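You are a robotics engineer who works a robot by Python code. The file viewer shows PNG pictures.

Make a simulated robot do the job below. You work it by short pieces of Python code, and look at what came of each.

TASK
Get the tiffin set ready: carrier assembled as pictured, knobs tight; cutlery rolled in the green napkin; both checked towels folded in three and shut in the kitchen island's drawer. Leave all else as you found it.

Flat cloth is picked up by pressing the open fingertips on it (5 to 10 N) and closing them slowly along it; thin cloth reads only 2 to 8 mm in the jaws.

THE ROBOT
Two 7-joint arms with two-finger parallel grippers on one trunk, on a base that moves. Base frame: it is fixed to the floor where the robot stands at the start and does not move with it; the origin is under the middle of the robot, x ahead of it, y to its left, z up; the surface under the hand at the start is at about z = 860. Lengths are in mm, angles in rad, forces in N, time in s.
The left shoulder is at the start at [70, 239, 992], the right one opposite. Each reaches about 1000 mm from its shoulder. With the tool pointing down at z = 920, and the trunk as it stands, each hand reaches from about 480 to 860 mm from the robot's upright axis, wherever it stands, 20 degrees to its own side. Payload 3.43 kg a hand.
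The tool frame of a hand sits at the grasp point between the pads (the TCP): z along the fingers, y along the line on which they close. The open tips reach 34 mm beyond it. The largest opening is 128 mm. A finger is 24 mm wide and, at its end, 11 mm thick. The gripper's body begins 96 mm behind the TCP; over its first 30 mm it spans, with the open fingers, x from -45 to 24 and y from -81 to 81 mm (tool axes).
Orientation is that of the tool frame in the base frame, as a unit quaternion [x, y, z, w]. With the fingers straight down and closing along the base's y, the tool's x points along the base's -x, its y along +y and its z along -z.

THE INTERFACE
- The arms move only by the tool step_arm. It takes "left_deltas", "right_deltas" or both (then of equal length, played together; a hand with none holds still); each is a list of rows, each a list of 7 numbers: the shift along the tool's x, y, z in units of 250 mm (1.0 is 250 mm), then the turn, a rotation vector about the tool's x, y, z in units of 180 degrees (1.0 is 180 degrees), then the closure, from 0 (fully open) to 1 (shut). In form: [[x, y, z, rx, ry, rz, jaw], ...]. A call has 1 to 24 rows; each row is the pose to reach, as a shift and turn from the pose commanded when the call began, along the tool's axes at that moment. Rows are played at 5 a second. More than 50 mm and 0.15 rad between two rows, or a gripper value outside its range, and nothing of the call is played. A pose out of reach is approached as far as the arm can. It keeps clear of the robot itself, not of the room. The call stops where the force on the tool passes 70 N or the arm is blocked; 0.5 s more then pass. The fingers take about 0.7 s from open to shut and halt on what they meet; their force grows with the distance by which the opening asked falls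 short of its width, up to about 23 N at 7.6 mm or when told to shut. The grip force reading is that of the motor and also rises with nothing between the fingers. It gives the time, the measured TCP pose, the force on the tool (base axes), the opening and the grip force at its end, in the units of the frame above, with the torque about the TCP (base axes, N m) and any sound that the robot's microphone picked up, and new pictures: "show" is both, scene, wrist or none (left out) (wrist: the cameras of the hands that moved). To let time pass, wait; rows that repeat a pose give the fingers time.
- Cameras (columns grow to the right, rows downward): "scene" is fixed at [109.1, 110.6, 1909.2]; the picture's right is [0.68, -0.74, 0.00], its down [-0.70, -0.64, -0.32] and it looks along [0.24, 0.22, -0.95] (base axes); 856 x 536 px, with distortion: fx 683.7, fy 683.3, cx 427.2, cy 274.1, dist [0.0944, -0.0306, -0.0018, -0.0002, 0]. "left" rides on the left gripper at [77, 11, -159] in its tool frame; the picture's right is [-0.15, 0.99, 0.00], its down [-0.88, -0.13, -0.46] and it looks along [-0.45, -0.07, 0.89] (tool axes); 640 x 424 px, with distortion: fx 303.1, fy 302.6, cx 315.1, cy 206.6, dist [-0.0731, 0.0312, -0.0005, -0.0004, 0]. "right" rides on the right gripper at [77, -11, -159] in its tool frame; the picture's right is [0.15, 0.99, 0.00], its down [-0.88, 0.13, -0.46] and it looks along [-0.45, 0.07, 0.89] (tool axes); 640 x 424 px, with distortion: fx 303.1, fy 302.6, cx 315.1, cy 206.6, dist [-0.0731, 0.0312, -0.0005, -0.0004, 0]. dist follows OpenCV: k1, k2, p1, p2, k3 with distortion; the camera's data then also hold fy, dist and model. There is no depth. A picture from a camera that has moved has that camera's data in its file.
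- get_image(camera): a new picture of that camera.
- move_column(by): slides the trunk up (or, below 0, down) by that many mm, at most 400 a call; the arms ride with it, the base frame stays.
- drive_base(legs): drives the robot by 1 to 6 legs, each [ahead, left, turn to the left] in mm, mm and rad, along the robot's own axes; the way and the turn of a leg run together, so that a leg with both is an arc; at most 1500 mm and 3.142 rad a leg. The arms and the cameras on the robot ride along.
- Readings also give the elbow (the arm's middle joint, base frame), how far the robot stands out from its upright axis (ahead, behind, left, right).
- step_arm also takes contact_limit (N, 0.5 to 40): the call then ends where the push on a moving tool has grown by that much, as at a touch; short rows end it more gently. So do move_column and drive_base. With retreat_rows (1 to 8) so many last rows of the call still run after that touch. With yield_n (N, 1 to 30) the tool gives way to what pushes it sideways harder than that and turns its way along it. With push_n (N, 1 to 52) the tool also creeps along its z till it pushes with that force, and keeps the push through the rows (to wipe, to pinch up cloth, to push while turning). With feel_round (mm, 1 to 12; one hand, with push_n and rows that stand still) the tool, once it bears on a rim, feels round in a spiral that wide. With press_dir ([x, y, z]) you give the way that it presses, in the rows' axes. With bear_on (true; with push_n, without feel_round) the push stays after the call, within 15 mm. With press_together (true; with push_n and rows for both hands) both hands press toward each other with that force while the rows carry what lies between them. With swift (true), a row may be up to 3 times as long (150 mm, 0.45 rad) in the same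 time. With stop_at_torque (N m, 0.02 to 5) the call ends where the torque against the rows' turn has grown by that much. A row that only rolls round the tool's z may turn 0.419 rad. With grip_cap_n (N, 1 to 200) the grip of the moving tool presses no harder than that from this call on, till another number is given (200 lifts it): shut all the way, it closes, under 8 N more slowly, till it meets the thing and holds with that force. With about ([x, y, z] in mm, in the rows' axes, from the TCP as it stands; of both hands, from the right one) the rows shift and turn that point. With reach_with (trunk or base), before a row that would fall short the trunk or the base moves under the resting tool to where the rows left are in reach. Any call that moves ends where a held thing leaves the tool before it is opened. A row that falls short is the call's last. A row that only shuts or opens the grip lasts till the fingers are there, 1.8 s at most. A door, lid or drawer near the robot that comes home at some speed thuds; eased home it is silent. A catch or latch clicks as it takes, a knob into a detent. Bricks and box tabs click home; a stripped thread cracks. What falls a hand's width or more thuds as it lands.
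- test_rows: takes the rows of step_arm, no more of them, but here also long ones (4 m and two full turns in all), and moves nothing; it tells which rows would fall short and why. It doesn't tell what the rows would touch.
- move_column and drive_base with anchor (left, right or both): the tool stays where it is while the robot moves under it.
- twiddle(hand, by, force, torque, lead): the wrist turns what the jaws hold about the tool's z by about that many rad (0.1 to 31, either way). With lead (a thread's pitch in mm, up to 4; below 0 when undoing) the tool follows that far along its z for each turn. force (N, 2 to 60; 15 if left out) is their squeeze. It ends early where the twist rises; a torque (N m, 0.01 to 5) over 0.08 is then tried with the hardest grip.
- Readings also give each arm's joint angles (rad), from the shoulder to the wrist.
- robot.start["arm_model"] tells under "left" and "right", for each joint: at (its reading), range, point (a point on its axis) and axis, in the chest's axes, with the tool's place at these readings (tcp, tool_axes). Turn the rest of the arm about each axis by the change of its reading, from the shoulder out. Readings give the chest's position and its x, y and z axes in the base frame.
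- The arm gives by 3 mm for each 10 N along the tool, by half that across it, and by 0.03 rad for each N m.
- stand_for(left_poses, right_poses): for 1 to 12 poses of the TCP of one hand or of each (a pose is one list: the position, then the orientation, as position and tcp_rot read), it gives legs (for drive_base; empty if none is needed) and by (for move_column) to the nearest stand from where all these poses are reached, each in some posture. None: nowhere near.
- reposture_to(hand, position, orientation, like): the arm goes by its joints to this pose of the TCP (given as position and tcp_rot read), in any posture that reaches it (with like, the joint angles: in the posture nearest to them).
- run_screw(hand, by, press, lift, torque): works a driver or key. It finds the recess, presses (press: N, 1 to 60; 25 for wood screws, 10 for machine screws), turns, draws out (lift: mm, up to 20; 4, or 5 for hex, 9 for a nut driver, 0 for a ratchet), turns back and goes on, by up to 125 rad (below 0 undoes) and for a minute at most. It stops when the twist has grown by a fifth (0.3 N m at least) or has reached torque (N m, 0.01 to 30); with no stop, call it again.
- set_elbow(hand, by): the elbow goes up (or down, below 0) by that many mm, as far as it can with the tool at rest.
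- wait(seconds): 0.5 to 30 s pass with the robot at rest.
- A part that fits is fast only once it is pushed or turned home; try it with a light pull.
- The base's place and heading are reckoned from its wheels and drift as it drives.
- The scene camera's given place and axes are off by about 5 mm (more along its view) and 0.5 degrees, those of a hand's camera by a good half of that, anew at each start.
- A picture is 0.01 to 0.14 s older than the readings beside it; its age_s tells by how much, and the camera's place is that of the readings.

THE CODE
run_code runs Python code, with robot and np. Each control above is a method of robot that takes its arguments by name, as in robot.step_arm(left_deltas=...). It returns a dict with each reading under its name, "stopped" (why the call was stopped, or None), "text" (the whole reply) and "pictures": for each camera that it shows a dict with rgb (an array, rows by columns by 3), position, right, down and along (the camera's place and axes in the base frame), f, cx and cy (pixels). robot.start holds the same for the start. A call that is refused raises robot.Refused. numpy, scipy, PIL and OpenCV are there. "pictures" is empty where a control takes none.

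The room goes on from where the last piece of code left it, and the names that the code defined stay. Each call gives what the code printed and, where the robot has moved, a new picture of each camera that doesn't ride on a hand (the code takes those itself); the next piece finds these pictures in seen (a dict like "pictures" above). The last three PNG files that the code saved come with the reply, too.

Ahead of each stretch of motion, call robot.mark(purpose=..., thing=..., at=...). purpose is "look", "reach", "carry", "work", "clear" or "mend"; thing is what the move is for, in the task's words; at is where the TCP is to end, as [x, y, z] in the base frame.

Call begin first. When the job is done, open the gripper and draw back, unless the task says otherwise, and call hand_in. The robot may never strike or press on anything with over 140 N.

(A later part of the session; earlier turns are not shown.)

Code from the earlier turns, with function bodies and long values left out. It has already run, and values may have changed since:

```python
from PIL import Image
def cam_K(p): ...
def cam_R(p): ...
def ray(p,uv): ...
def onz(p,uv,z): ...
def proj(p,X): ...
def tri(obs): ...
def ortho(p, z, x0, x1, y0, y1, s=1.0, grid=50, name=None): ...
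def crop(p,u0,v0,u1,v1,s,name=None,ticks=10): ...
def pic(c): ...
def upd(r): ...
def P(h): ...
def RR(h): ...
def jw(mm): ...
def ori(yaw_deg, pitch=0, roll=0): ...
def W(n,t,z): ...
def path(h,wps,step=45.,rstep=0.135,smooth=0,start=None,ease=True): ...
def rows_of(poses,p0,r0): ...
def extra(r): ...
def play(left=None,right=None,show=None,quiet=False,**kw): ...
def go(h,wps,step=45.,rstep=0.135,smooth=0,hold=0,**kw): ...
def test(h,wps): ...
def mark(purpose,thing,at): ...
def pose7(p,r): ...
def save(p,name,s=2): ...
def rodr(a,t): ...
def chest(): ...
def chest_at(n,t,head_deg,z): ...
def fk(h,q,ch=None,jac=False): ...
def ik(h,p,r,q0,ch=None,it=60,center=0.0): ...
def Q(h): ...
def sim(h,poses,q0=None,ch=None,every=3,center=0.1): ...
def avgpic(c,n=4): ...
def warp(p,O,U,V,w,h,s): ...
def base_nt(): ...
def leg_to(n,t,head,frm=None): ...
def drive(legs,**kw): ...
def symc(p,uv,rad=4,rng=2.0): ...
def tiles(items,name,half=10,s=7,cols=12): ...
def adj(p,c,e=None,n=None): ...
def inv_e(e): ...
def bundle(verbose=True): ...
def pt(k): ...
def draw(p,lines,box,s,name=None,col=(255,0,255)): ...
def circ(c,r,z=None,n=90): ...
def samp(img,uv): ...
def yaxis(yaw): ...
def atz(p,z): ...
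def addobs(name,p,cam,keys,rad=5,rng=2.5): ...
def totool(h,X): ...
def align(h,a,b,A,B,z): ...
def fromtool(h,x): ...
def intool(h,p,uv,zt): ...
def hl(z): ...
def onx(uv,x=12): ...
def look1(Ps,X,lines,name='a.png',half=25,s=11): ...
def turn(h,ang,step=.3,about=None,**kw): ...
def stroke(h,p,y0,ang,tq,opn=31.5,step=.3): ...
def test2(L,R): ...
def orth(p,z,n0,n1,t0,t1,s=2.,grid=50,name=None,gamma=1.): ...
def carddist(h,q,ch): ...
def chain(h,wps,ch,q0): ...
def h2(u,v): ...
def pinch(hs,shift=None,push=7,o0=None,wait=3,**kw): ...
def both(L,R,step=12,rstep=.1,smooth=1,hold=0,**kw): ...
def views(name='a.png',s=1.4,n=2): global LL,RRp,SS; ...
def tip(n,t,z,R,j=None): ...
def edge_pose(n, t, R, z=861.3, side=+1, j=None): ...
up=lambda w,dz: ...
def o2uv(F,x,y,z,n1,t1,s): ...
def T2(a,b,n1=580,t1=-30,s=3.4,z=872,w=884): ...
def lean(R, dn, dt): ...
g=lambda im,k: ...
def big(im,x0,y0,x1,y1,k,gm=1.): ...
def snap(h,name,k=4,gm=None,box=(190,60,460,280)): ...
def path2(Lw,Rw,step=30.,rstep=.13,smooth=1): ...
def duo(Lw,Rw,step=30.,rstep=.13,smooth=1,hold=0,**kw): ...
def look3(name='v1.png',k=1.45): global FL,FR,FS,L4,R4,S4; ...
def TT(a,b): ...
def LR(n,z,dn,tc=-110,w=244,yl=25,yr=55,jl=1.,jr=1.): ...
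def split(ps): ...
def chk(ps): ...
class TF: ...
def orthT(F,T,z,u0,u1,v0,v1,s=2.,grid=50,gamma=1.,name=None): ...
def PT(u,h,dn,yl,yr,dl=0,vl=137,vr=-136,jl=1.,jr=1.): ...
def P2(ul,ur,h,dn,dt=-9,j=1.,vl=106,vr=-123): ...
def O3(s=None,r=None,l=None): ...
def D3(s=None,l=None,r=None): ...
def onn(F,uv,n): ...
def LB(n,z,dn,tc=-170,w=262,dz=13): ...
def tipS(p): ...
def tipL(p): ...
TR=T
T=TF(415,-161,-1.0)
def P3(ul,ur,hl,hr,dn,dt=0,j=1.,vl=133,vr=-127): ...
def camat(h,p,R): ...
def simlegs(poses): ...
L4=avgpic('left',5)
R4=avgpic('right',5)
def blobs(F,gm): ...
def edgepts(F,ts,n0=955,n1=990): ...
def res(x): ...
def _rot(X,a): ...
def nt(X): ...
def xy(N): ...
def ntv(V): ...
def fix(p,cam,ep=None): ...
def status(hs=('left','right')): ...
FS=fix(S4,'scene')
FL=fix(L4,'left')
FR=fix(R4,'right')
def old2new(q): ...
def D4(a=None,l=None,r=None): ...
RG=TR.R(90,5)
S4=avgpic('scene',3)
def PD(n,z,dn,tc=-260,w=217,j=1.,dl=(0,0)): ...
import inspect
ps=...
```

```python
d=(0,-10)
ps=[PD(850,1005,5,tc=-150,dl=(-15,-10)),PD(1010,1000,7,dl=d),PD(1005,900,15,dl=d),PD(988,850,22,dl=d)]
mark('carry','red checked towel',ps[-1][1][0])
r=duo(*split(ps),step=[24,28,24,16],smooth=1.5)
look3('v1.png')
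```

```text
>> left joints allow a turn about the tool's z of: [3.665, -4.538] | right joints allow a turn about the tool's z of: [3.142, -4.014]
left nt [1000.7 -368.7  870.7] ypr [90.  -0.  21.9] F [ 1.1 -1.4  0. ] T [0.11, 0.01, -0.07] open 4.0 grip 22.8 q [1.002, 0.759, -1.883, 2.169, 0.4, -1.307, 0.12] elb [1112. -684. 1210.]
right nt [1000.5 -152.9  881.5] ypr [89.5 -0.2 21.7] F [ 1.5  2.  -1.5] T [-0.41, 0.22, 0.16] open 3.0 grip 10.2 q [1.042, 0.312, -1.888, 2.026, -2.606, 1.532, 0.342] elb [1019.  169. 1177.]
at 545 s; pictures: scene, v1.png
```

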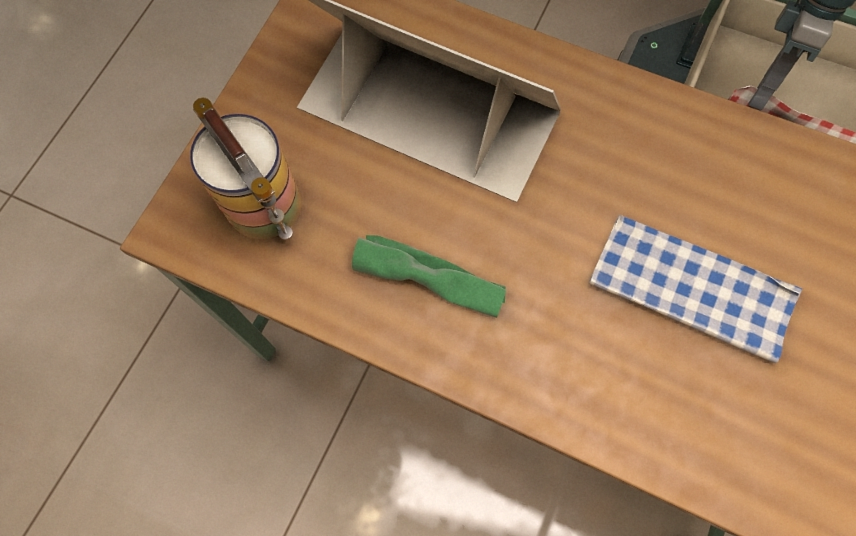

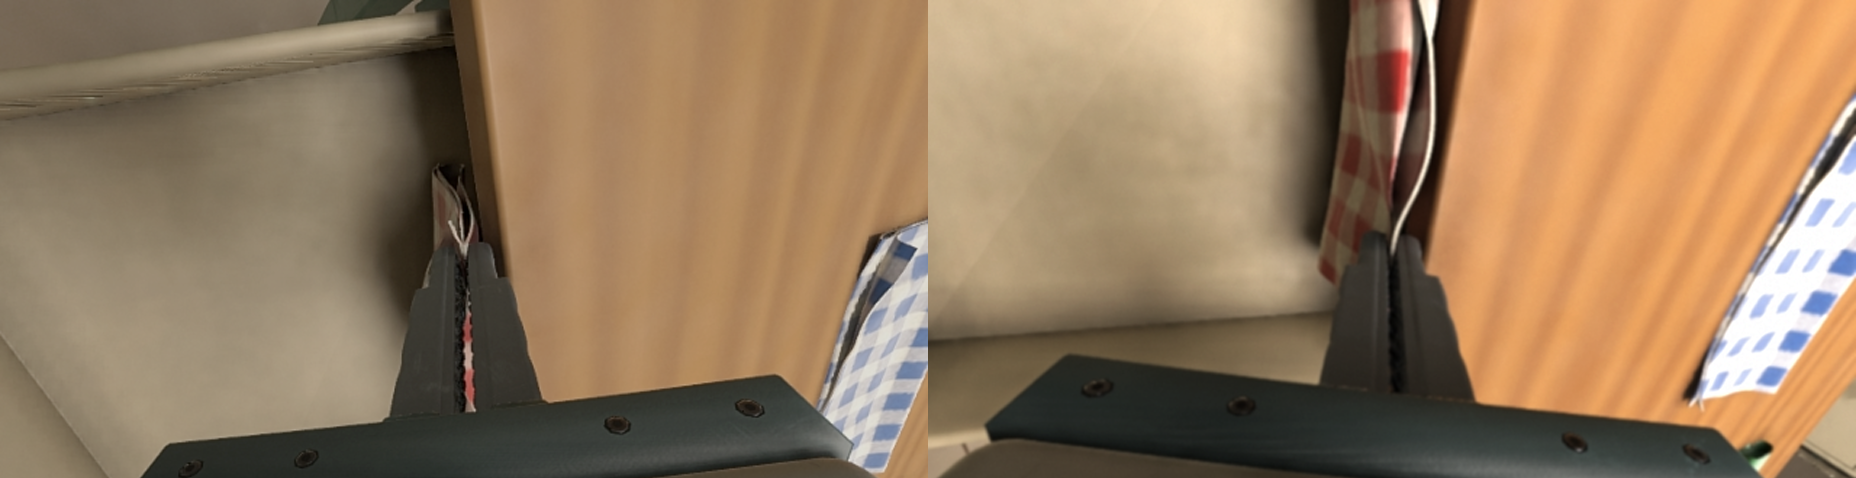

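```python
Image.fromarray(big(L4,200,0,460,260,3.6,.7)).save('a.png');Image.fromarray(big(R4,200,0,460,260,3.6,1.0)).save('b.png')
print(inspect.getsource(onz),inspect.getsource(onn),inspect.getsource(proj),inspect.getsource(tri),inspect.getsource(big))
Image.fromarray(big(S4,660,0,856,170,6,.9)).save('s.png')
```

```text
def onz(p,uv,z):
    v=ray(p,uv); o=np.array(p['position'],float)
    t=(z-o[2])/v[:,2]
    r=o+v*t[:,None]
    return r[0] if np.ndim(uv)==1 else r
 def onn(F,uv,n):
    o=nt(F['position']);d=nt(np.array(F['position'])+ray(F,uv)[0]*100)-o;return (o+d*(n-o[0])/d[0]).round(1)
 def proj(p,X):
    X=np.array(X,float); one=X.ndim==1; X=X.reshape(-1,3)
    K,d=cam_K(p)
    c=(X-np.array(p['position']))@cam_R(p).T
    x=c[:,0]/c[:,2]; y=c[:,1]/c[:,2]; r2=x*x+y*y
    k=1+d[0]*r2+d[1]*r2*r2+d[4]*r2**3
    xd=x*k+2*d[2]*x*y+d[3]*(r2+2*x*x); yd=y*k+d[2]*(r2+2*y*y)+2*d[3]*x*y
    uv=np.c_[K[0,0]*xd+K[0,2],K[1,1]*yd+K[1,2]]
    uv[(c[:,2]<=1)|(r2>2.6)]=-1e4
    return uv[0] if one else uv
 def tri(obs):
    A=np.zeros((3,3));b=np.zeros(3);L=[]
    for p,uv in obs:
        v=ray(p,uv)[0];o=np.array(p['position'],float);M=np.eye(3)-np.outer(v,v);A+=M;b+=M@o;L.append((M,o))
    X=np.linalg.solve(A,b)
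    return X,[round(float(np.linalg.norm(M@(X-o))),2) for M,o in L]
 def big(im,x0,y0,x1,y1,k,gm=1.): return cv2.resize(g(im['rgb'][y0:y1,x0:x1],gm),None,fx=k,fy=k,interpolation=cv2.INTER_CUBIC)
at 545 s; pictures: a.png, b.png, s.png
```

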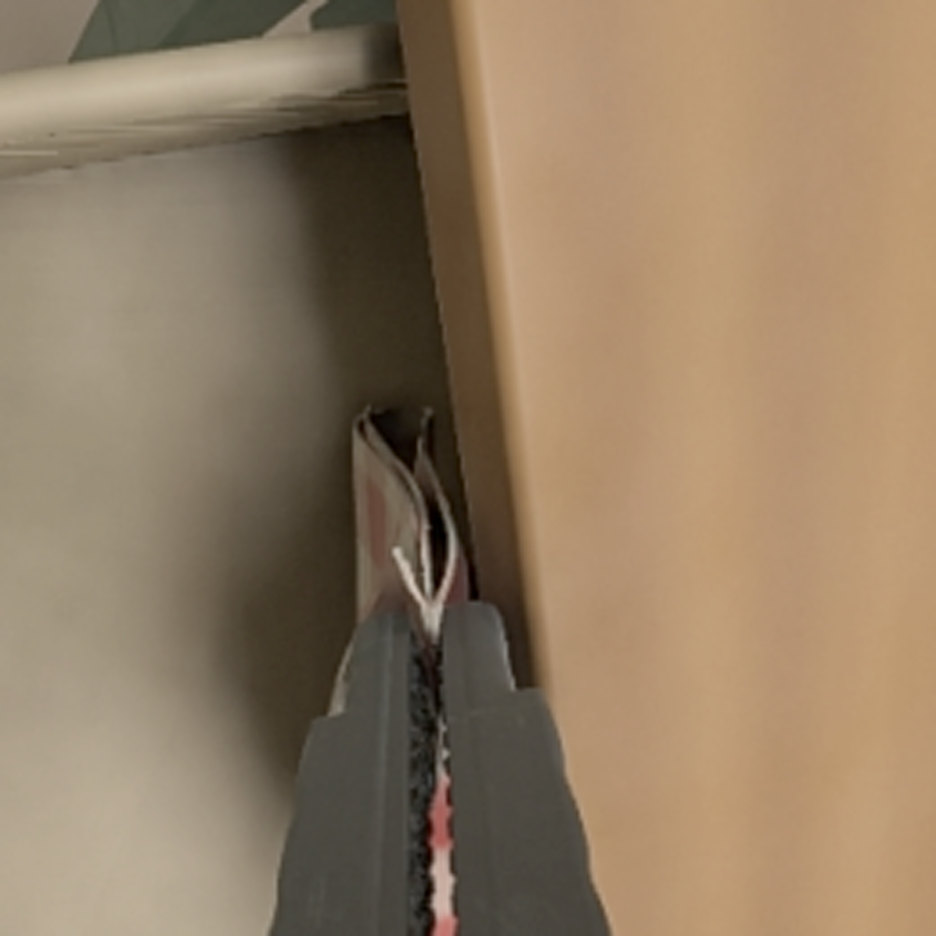

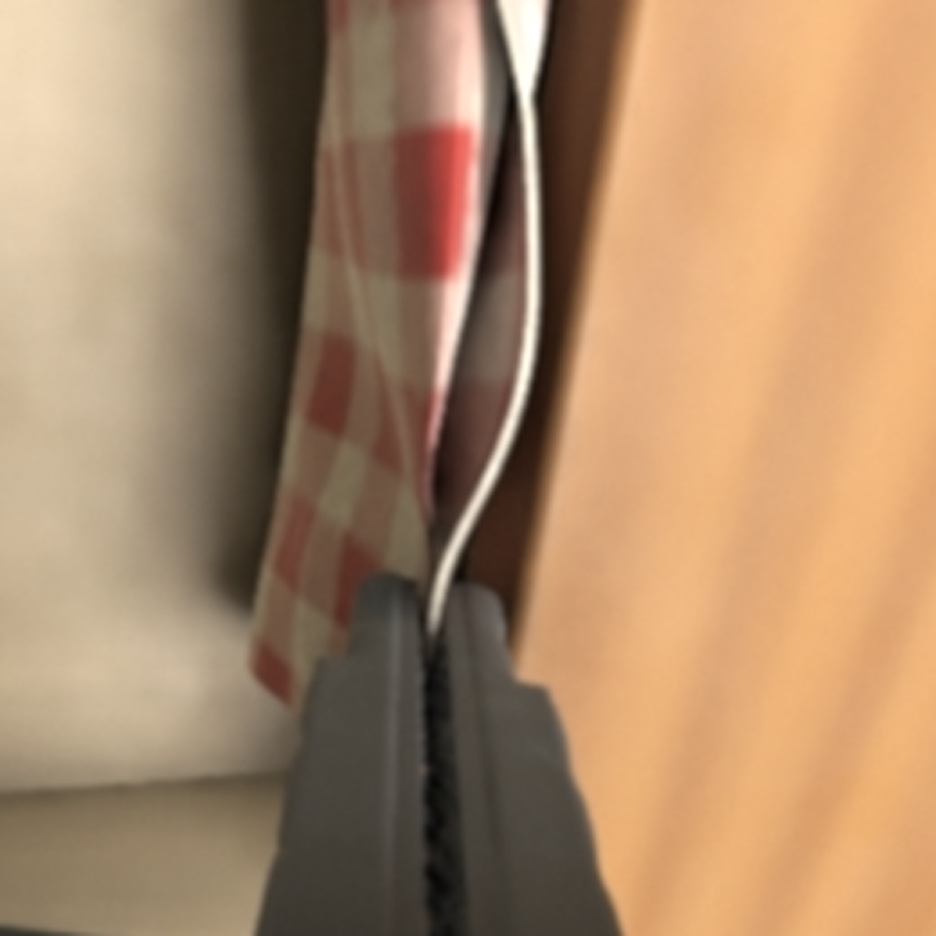

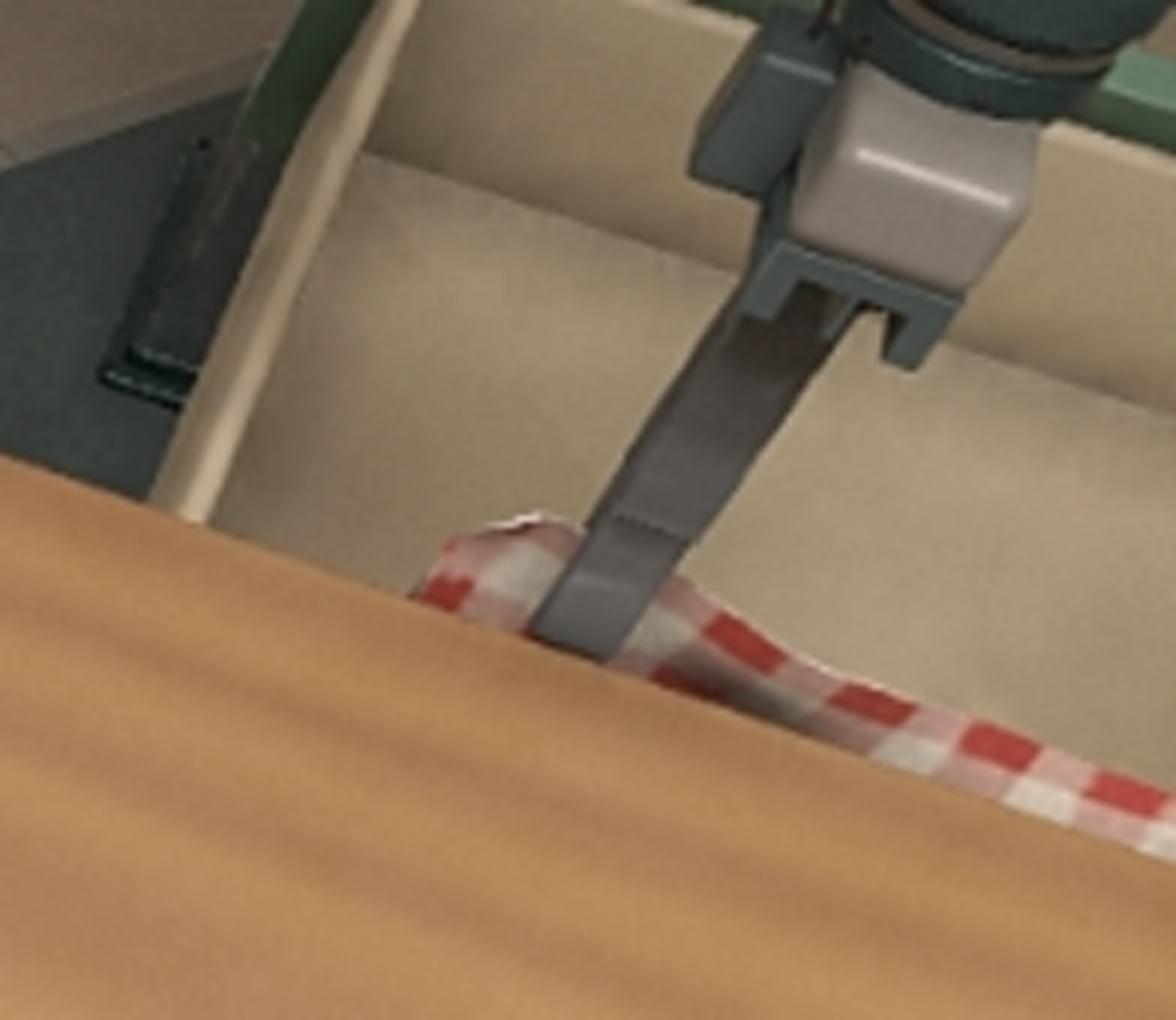

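```python
f=lambda x,y:(200+x/3.6,y/3.6)
print('edge L',[nt(onz(FL,f(*p),859)).round(1) for p in [(465,20),(490,250),(535,650)]])
print('under L',[onn(FL,f(*p),970) for p in [(400,30),(435,300),(470,580)]])
print('edge R',[nt(onz(FR,f(*p),859)).round(1) for p in [(640,10),(570,350),(518,660)]])
for z in (725,735,745):
    print(z,'L bottom',[nt(onz(FL,f(*p),z)).round(1) for p in [(358,425),(430,410)]],'R bottom',[nt(onz(FR,f(*p),z)).round(1) for p in [(252,672),(330,100)]])
    print('   walls',nt(onz(FL,f(200,145),z)).round(1),nt(onz(FR,f(100,788),z)).round(1))
print(nt(FL['position']),nt(FR['position']))
```

```text
edge L [array([ 973.9, -473.2,  859. ]), array([ 974.1, -441.7,  859. ]), array([ 973.9, -373.8,  859. ])]
under L [array([ 970. , -477.4,  824.4]), array([ 970. , -432.9,  823.9]), array([ 970. , -377. ,  822.9])]
edge R [array([ 973. , -259.9,  859. ]), array([ 973.8, -209.7,  859. ]), array([ 972. , -152.4,  859. ])]
725 L bottom [array([ 957.8, -395.3,  725. ]), array([ 935.6, -395. ,  725. ])] R bottom [array([985.2, -88.7, 725. ]), array([ 977.8, -248.3,  725. ])]
   walls [ 986.4 -471.   725. ] [1031.2  -50.3  725. ]
735 L bottom [array([ 961. , -397.1,  735. ]), array([ 939.5, -396.8,  735. ])] R bottom [array([988.1, -93.4, 735. ]), array([ 981. , -247.7,  735. ])]
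   walls [ 988.6 -470.4  735. ] [1032.5  -56.3  735. ]
745 L bottom [array([ 964.1, -398.9,  745. ]), array([ 943.4, -398.7,  745. ])] R bottom [array([991. , -98.1, 745. ]), array([ 984.1, -247.1,  745. ])]
   walls [ 990.8 -469.7  745. ] [1033.9  -62.2  745. ]
[1052.65258026 -450.38610576 1025.99938754] [1072.5494633  -229.84867101 1026.52934715]
at 545 s; pictures: none, as the robot has not moved
```

```python
ps=[PD(994,830,19,dl=(0,-10)),PD(1018,820,8,dl=(-2,-10)),PD(1022,788,4,dl=(-4,-9))]
mark('carry','red checked towel',ps[-1][1][0])
r=duo(*split(ps),step=10,rstep=.07,smooth=1,contact_limit=12)
look3('v1.png')
```

```text
>> left joints allow a turn about the tool's z of: [3.316, -4.538] | right joints allow a turn about the tool's z of: [3.491, -3.665]
left nt [1019.6 -368.3  812.8] ypr [90.   0.3  4.2] F [ 0.2 -0.9  0.2] T [0.16, 0.1, -0.02] open 4.0 grip 22.6 q [1.021, 0.695, -1.904, 1.953, 0.78, -1.155, -0.065] elb [1095. -662. 1205.]
right nt [1024.1 -150.8  821.8] ypr [90.   0.1  3.9] F [ 0.1  0.6 -0.2] T [-0.15, -0.03, 0.01] open 3.0 grip 10.5 q [1.002, 0.319, -1.859, 1.836, -2.314, 1.323, 0.148] elb [1028.  171. 1164.]
at 548 s; pictures: scene, v1.png
```

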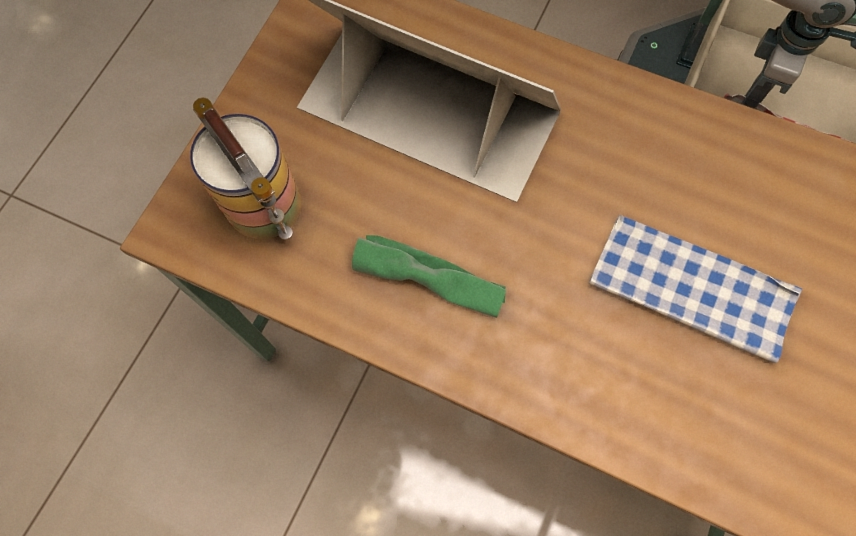

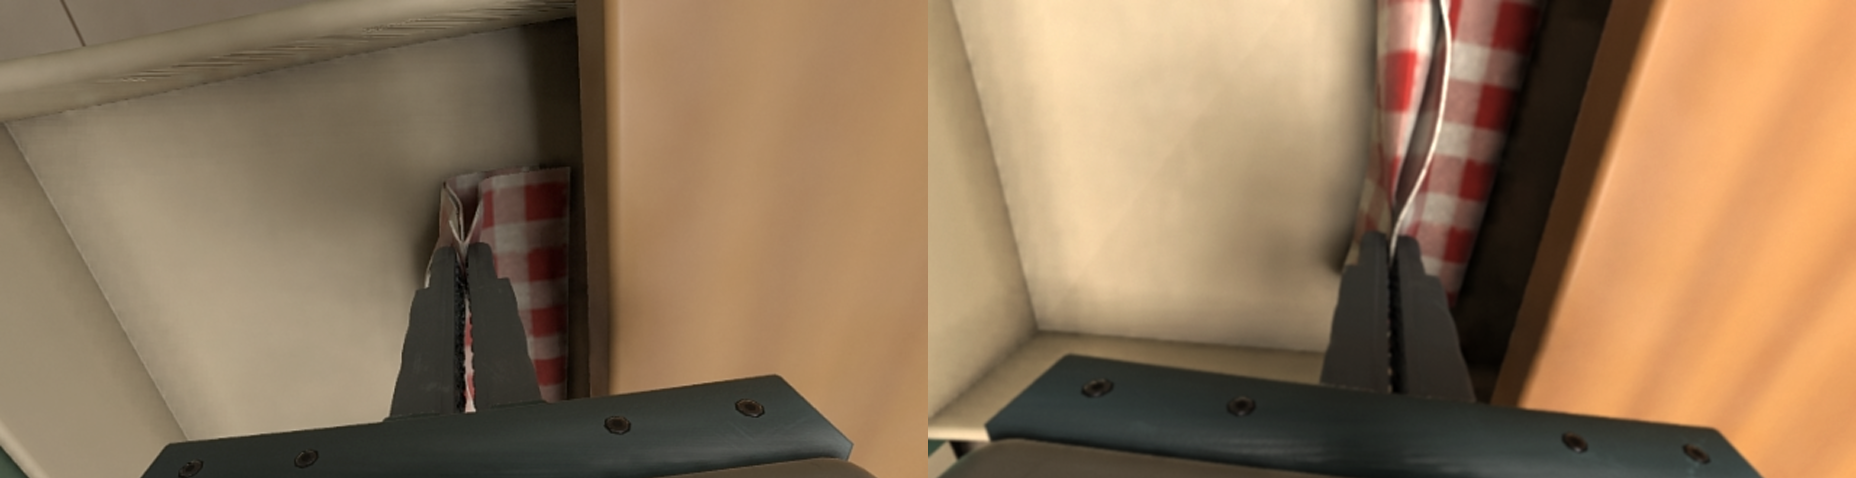

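```python
fl=lambda x,y:(x/1.45,y/1.45);fr=lambda x,y:((x-928)/1.45,y/1.45)
print('L e2',[nt(onz(FL,fl(*p),730)).round(1) for p in [(570,168),(568,280),(566,395)]])
print('R e2',[nt(onz(FR,fr(*p),730)).round(1) for p in [(1540,5),(1500,160),(1458,298)]])
for z in (720,725,730):
  print(z,'corners',nt(onz(FL,fl(7,123),z)).round(1),nt(onz(FL,fl(187,440),z)).round(1),nt(onz(FR,fr(1037,330),z)).round(1),nt(onz(FR,fr(953,5),z)).round(1))
```

```text
L e2 [array([ 947.2, -397.4,  730. ]), array([ 951. , -328.2,  730. ]), array([ 955.2, -236.7,  730. ])]
R e2 [array([ 958.4, -273.9,  730. ]), array([ 959.2, -196.2,  730. ]), array([ 963.9, -106.2,  730. ])]
720 corners [1241.  -467.8  720. ] [1240.5 -242.1  720. ] [1241.4  -45.4  720. ] [1242.3 -230.3  720. ]
725 corners [1236.7 -467.5  725. ] [1236.2 -246.1  725. ] [1237.7  -48.9  725. ] [1238.6 -230.3  725. ]
730 corners [1232.5 -467.1  730. ] [1232.  -250.2  730. ] [1234.1  -52.3  730. ] [1234.9 -230.2  730. ]
at 548 s; pictures: none, as the robot has not moved
```

```python
ps=[PD(1042,760,11,dl=(-10,-6)),PD(1064,741,18,dl=(-16,-1))]
chk(ps+[PD(1100,752,20,dl=(-8,0),j=jw(18)),PD(1090,900,10,j=jw(44))])
mark('carry','red checked towel',ps[-1][1][0])
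r=duo(*split(ps),step=10,rstep=.07,smooth=1,contact_limit=10)
look3('v1.png')
```

```text
left [1038. -368.  787.] [ 0.83  0.72 -1.79  1.97  0.52 -1.2  -0.03] err 0.0 marg 0.54 card 559.0
left [1059. -368.  772.] [ 0.66  0.74 -1.71  2.01  0.27 -1.24  0.01] err 0.0 marg 0.51 card 572.0
left [1104. -368.  784.] [ 0.48  0.78 -1.59  2.12  0.12 -1.33 -0.03] err 0.0 marg 0.4 card 595.0
left [1096. -368.  933.] [ 0.74  0.83 -1.48  2.43  0.63 -1.62 -0.05] err 0.0 marg 0.08 card 607.0
right [1048. -152.  793.] [ 0.93  0.3  -1.93  1.86 -2.53  1.35  0.28] err 0.0 marg 0.33 card 320.0
right [1075. -151.  773.] [ 0.88  0.27 -2.03  1.88 -2.74  1.4   0.42] err 0.0 marg 0.12 card 323.0
right [1112. -151.  784.] [ 0.88  0.23 -2.11  1.96 -2.8   1.5   0.54] err 0.0 marg 0.06 card 322.0
right [1096. -151.  933.] [ 1.19  0.25 -1.97  2.24 -2.32  1.54  0.56] err 0.0 marg 0.27 card 315.0
every row is in reach
  >> left joints allow a turn about the tool's z of: [3.665, -4.538] | right joints allow a turn about the tool's z of: [2.793, -3.84]
left nt [1058.7 -368.5  773. ] ypr [89.8 -0.4 17.9] F [ 0.2 -0.6  0.6] T [0.1, -0.03, -0.07] open 4.0 grip 22.7 q [0.831, 0.714, -1.939, 2.012, 0.274, -1.19, 0.169] elb [1141. -668. 1157.]
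right nt [1074.9 -151.5  773.2] ypr [90.1 -0.1 18.1] F [ 1.3  2.1 -0.6] T [-0.4, 0.12, 0.15] open 3.0 grip 9.7 q [0.841, 0.284, -1.983, 1.883, -2.768, 1.426, 0.379] elb [1071.  159. 1108.]
at 552 s; pictures: scene, v1.png
```

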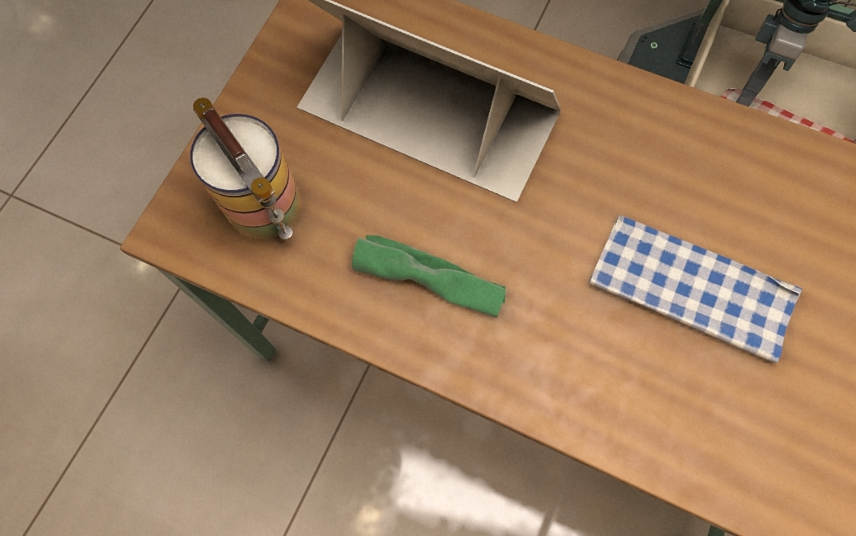

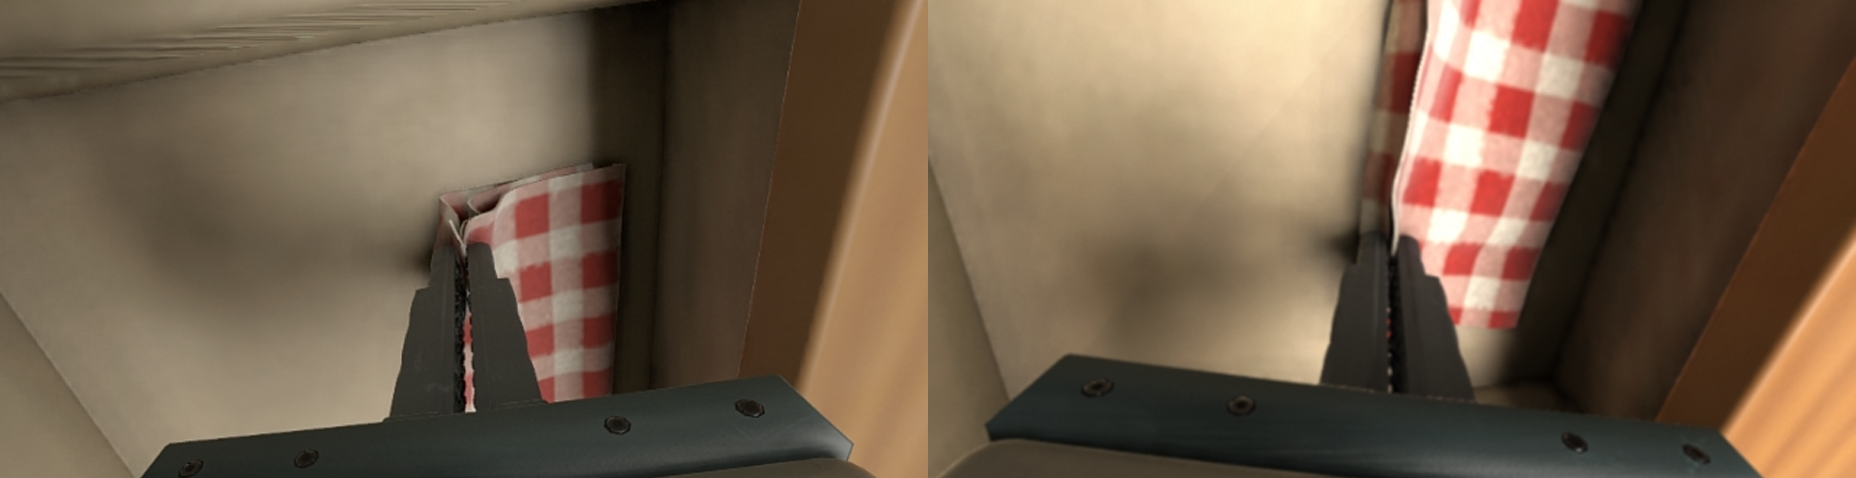

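```python
ps=[PD(1068,741,17,dl=(-16,-1),j=jw(17)),PD(1106,744,10,dl=(-6,0),j=jw(20)),PD(1112,810,4,j=jw(30))]
mark('clear','red checked towel',ps[-1][1][0])
r=duo(*split(ps),step=[2,11,22],rstep=.08,smooth=1)
look3('v1.png')
```

```text
>> left joints allow a turn about the tool's z of: [3.491, -4.538] | right joints allow a turn about the tool's z of: [3.316, -3.84]
left nt [1115.1 -367.7  843.2] ypr [90.3  0.2  4.1] F [-0.4 -0.2 -0.3] T [0.04, -0.06, -0.03] open 29.0 grip 0.0 q [0.941, 0.763, -1.925, 2.231, 0.618, -1.318, 0.119] elb [1126. -685. 1192.]
right nt [1113.4 -151.3  843.5] ypr [90.2  0.1  4.2] F [ 0.3  0.6 -0.3] T [-0.11, 0.03, 0.01] open 29.0 grip 0.1 q [0.929, 0.319, -1.885, 2.065, -2.431, 1.487, 0.34] elb [1047.  172. 1139.]
at 555 s; pictures: scene, v1.png
```

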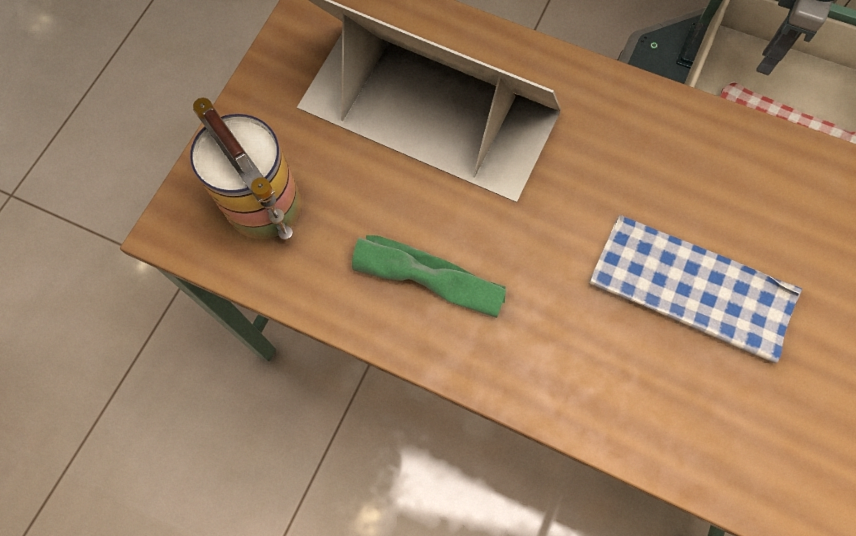

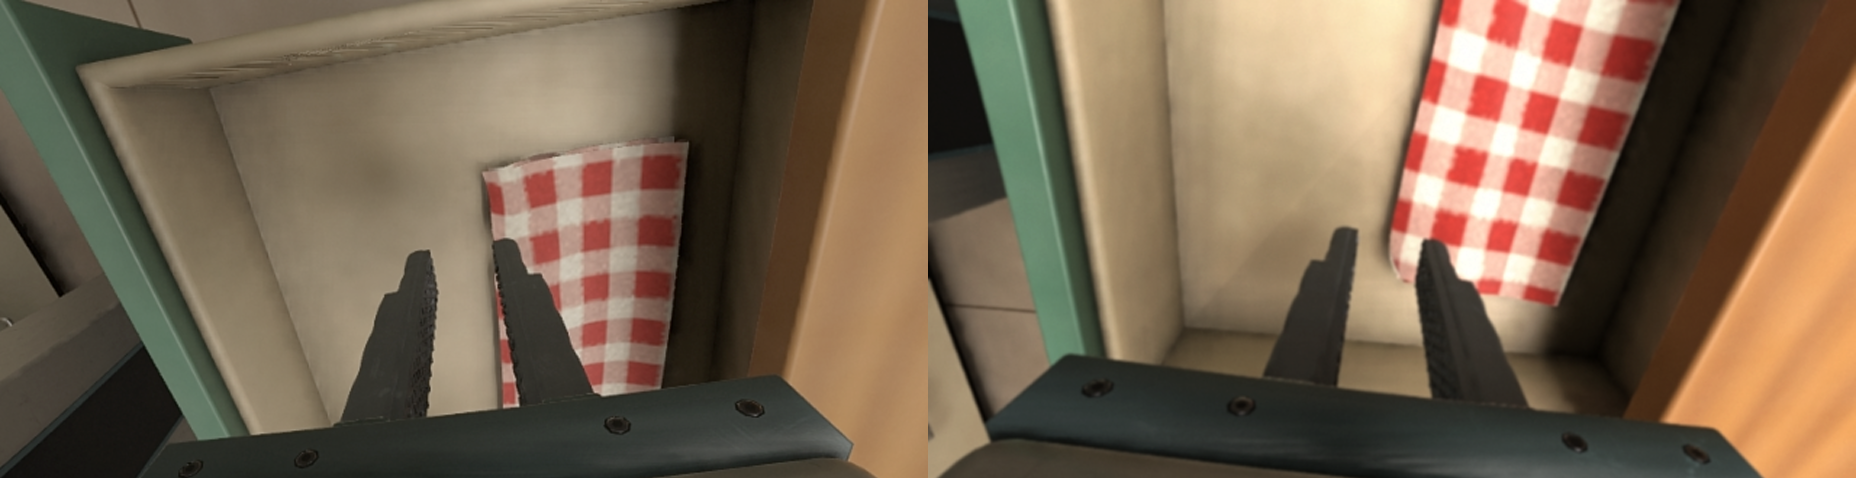

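```python
A=orth(FL,731,900,1260,-490,-30,2.,gamma=.8);B=orth(FR,731,900,1260,-490,-30,2.,gamma=1.)
Image.fromarray(np.hstack([np.asarray(A),np.asarray(B)])).save('a.png')
C=orthT(FS,T,865,110,300,-180,180,3.5,gamma=1.)
Image.fromarray(np.asarray(C)).save('b.png')
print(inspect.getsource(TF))
```

```text
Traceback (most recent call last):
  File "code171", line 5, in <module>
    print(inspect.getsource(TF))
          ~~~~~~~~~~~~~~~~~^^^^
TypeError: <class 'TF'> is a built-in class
at 555 s; pictures: a.png, b.png
```

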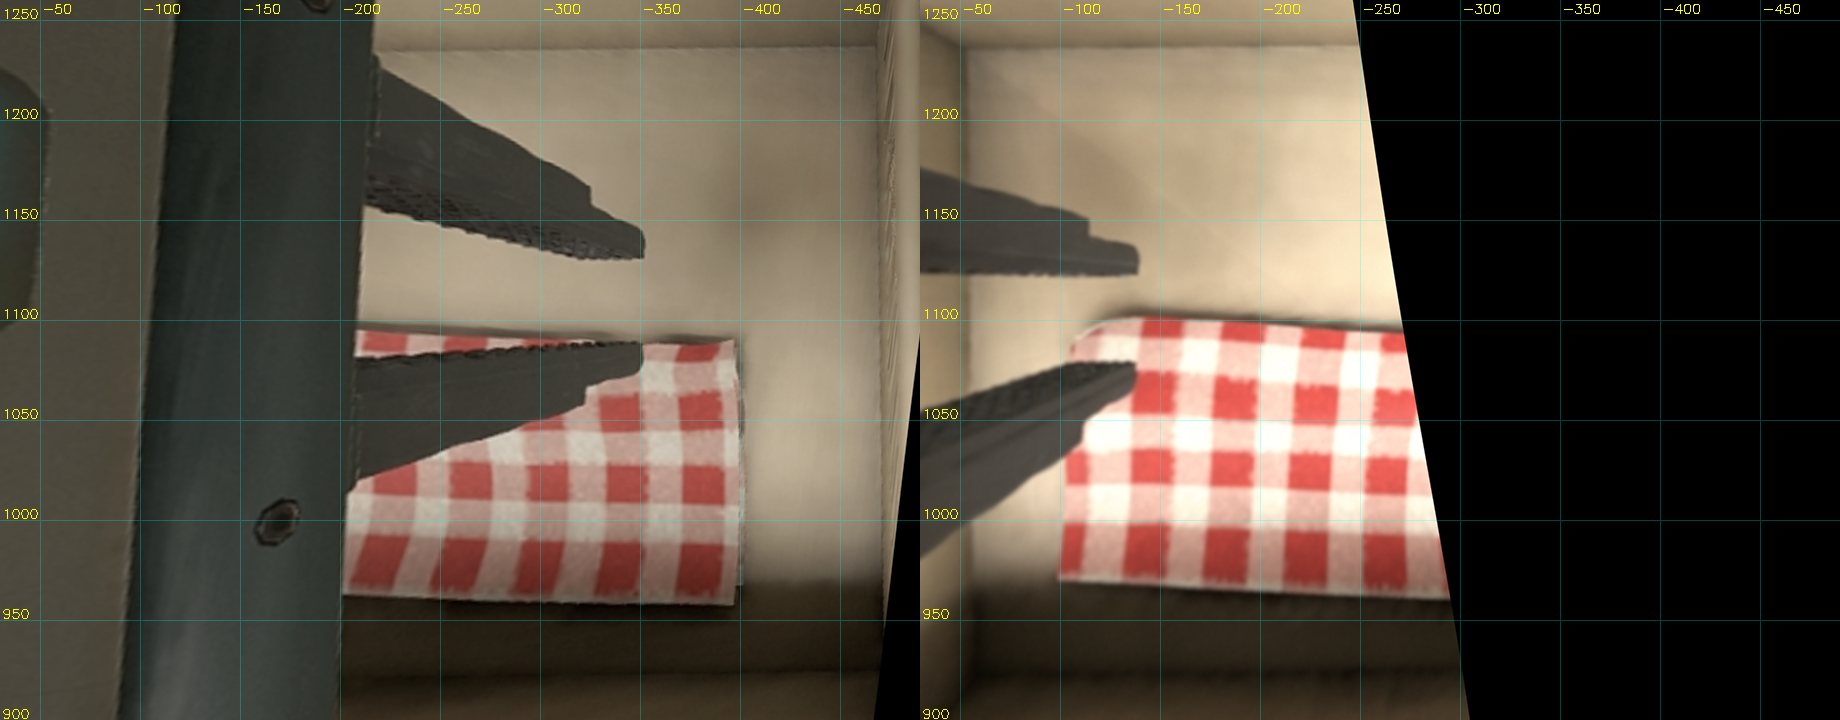

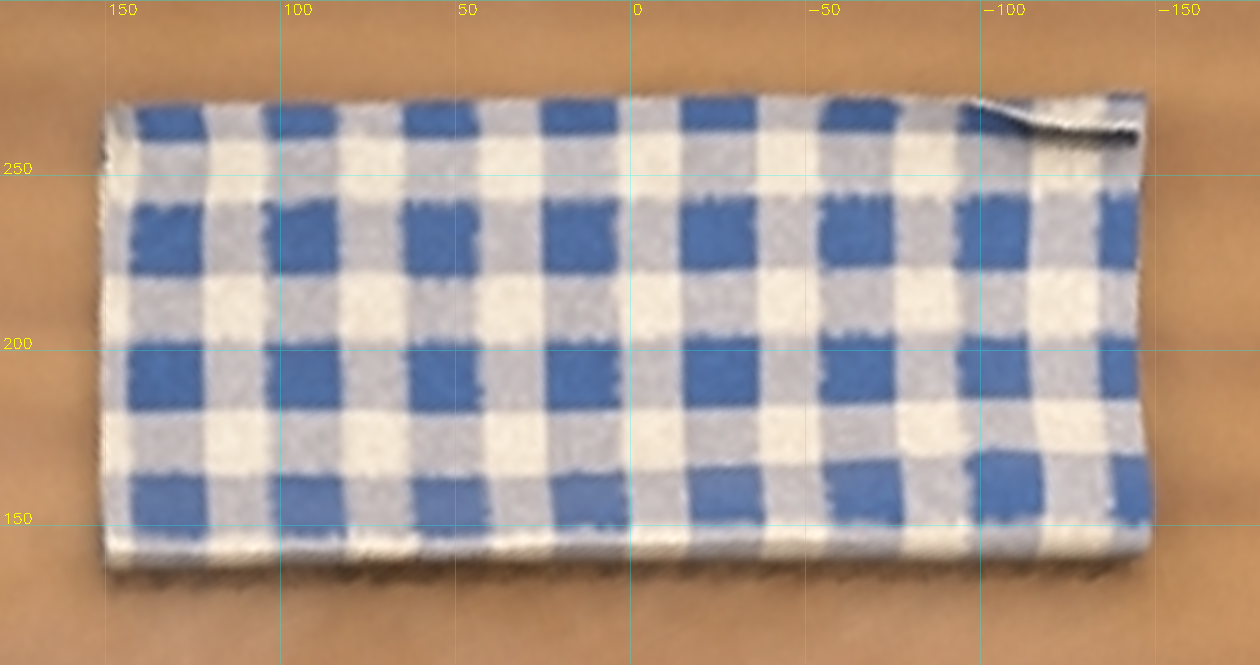

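```python
import linecache
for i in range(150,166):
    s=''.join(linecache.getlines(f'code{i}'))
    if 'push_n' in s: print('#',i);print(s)
Rb=T.R(90,1.5)
ps=[PD(1080,905,3,j=jw(44)),(T.tip(300,-105,930,Rb,jw(44)),T.tip(300,108,930,Rb,jw(44))),(T.tip(260,-105,885,Rb,jw(44)),T.tip(260,108,885,Rb,jw(44))),(T.tip(245,-105,858,Rb,jw(44)),T.tip(245,108,858,Rb,jw(44)))]
chk(ps)
```

```text
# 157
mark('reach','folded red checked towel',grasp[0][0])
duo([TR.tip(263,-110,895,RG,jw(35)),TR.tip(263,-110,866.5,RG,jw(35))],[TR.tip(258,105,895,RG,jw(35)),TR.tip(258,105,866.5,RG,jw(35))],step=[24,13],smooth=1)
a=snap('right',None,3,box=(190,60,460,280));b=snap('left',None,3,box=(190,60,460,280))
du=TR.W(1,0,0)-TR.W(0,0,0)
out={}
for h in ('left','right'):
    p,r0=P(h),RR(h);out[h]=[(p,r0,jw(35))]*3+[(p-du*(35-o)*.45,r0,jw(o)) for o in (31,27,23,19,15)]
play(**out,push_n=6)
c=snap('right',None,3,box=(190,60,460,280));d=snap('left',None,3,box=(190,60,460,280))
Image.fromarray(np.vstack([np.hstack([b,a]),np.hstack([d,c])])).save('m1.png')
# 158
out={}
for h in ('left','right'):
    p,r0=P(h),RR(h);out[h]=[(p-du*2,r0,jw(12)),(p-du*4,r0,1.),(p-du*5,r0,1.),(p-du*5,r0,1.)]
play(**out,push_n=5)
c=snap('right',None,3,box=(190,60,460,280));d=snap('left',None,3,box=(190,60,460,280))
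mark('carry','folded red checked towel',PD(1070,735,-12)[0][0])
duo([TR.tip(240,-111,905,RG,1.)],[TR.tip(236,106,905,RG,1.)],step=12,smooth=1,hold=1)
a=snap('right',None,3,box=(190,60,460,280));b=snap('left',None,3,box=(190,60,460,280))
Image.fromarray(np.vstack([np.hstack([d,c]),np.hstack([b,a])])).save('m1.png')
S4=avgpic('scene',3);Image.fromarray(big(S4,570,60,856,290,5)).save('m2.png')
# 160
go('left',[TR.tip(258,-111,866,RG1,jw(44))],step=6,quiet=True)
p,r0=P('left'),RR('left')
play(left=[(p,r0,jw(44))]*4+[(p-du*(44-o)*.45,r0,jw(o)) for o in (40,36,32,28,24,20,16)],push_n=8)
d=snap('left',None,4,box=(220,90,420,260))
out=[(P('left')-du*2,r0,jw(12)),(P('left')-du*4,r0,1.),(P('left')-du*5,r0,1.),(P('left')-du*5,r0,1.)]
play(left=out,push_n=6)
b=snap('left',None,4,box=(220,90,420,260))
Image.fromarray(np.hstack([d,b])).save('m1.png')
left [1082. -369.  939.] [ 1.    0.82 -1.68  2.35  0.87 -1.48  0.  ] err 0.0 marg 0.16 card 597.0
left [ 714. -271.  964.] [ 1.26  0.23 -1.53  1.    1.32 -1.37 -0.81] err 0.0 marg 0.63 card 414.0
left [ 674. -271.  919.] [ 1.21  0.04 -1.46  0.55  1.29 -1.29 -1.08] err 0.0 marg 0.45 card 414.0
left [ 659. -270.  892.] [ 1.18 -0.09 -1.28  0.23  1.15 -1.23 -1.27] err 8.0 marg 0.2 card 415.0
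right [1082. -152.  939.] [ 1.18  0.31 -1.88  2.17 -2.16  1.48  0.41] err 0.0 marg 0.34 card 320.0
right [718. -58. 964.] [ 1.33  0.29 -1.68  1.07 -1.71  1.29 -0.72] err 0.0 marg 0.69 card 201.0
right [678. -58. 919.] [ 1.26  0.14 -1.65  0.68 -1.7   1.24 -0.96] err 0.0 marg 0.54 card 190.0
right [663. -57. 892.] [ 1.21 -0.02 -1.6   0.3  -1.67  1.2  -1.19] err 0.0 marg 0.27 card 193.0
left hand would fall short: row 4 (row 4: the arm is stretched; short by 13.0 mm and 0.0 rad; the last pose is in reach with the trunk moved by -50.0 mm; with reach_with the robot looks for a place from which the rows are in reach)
at 555 s; pictures: scene
```

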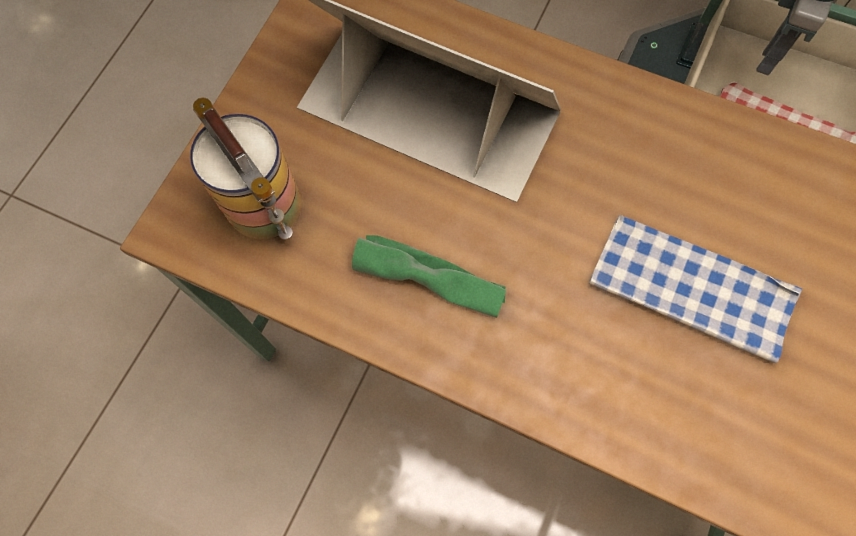

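```python
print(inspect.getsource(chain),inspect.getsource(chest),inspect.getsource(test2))
print(chest())
```

```text
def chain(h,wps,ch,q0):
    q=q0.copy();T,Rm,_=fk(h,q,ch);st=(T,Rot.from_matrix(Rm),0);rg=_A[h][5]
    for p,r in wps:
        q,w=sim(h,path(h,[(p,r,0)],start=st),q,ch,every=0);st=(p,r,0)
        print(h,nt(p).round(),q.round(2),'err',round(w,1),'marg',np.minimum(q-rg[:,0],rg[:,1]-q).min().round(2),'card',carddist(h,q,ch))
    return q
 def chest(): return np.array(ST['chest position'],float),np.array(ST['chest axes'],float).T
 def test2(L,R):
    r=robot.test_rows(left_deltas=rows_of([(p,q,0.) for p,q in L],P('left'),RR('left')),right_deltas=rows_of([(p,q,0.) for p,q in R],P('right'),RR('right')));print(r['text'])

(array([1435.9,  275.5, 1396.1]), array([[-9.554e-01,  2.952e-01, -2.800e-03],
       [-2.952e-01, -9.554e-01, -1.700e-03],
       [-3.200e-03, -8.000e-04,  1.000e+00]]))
at 555 s; pictures: none, as the robot has not moved
```

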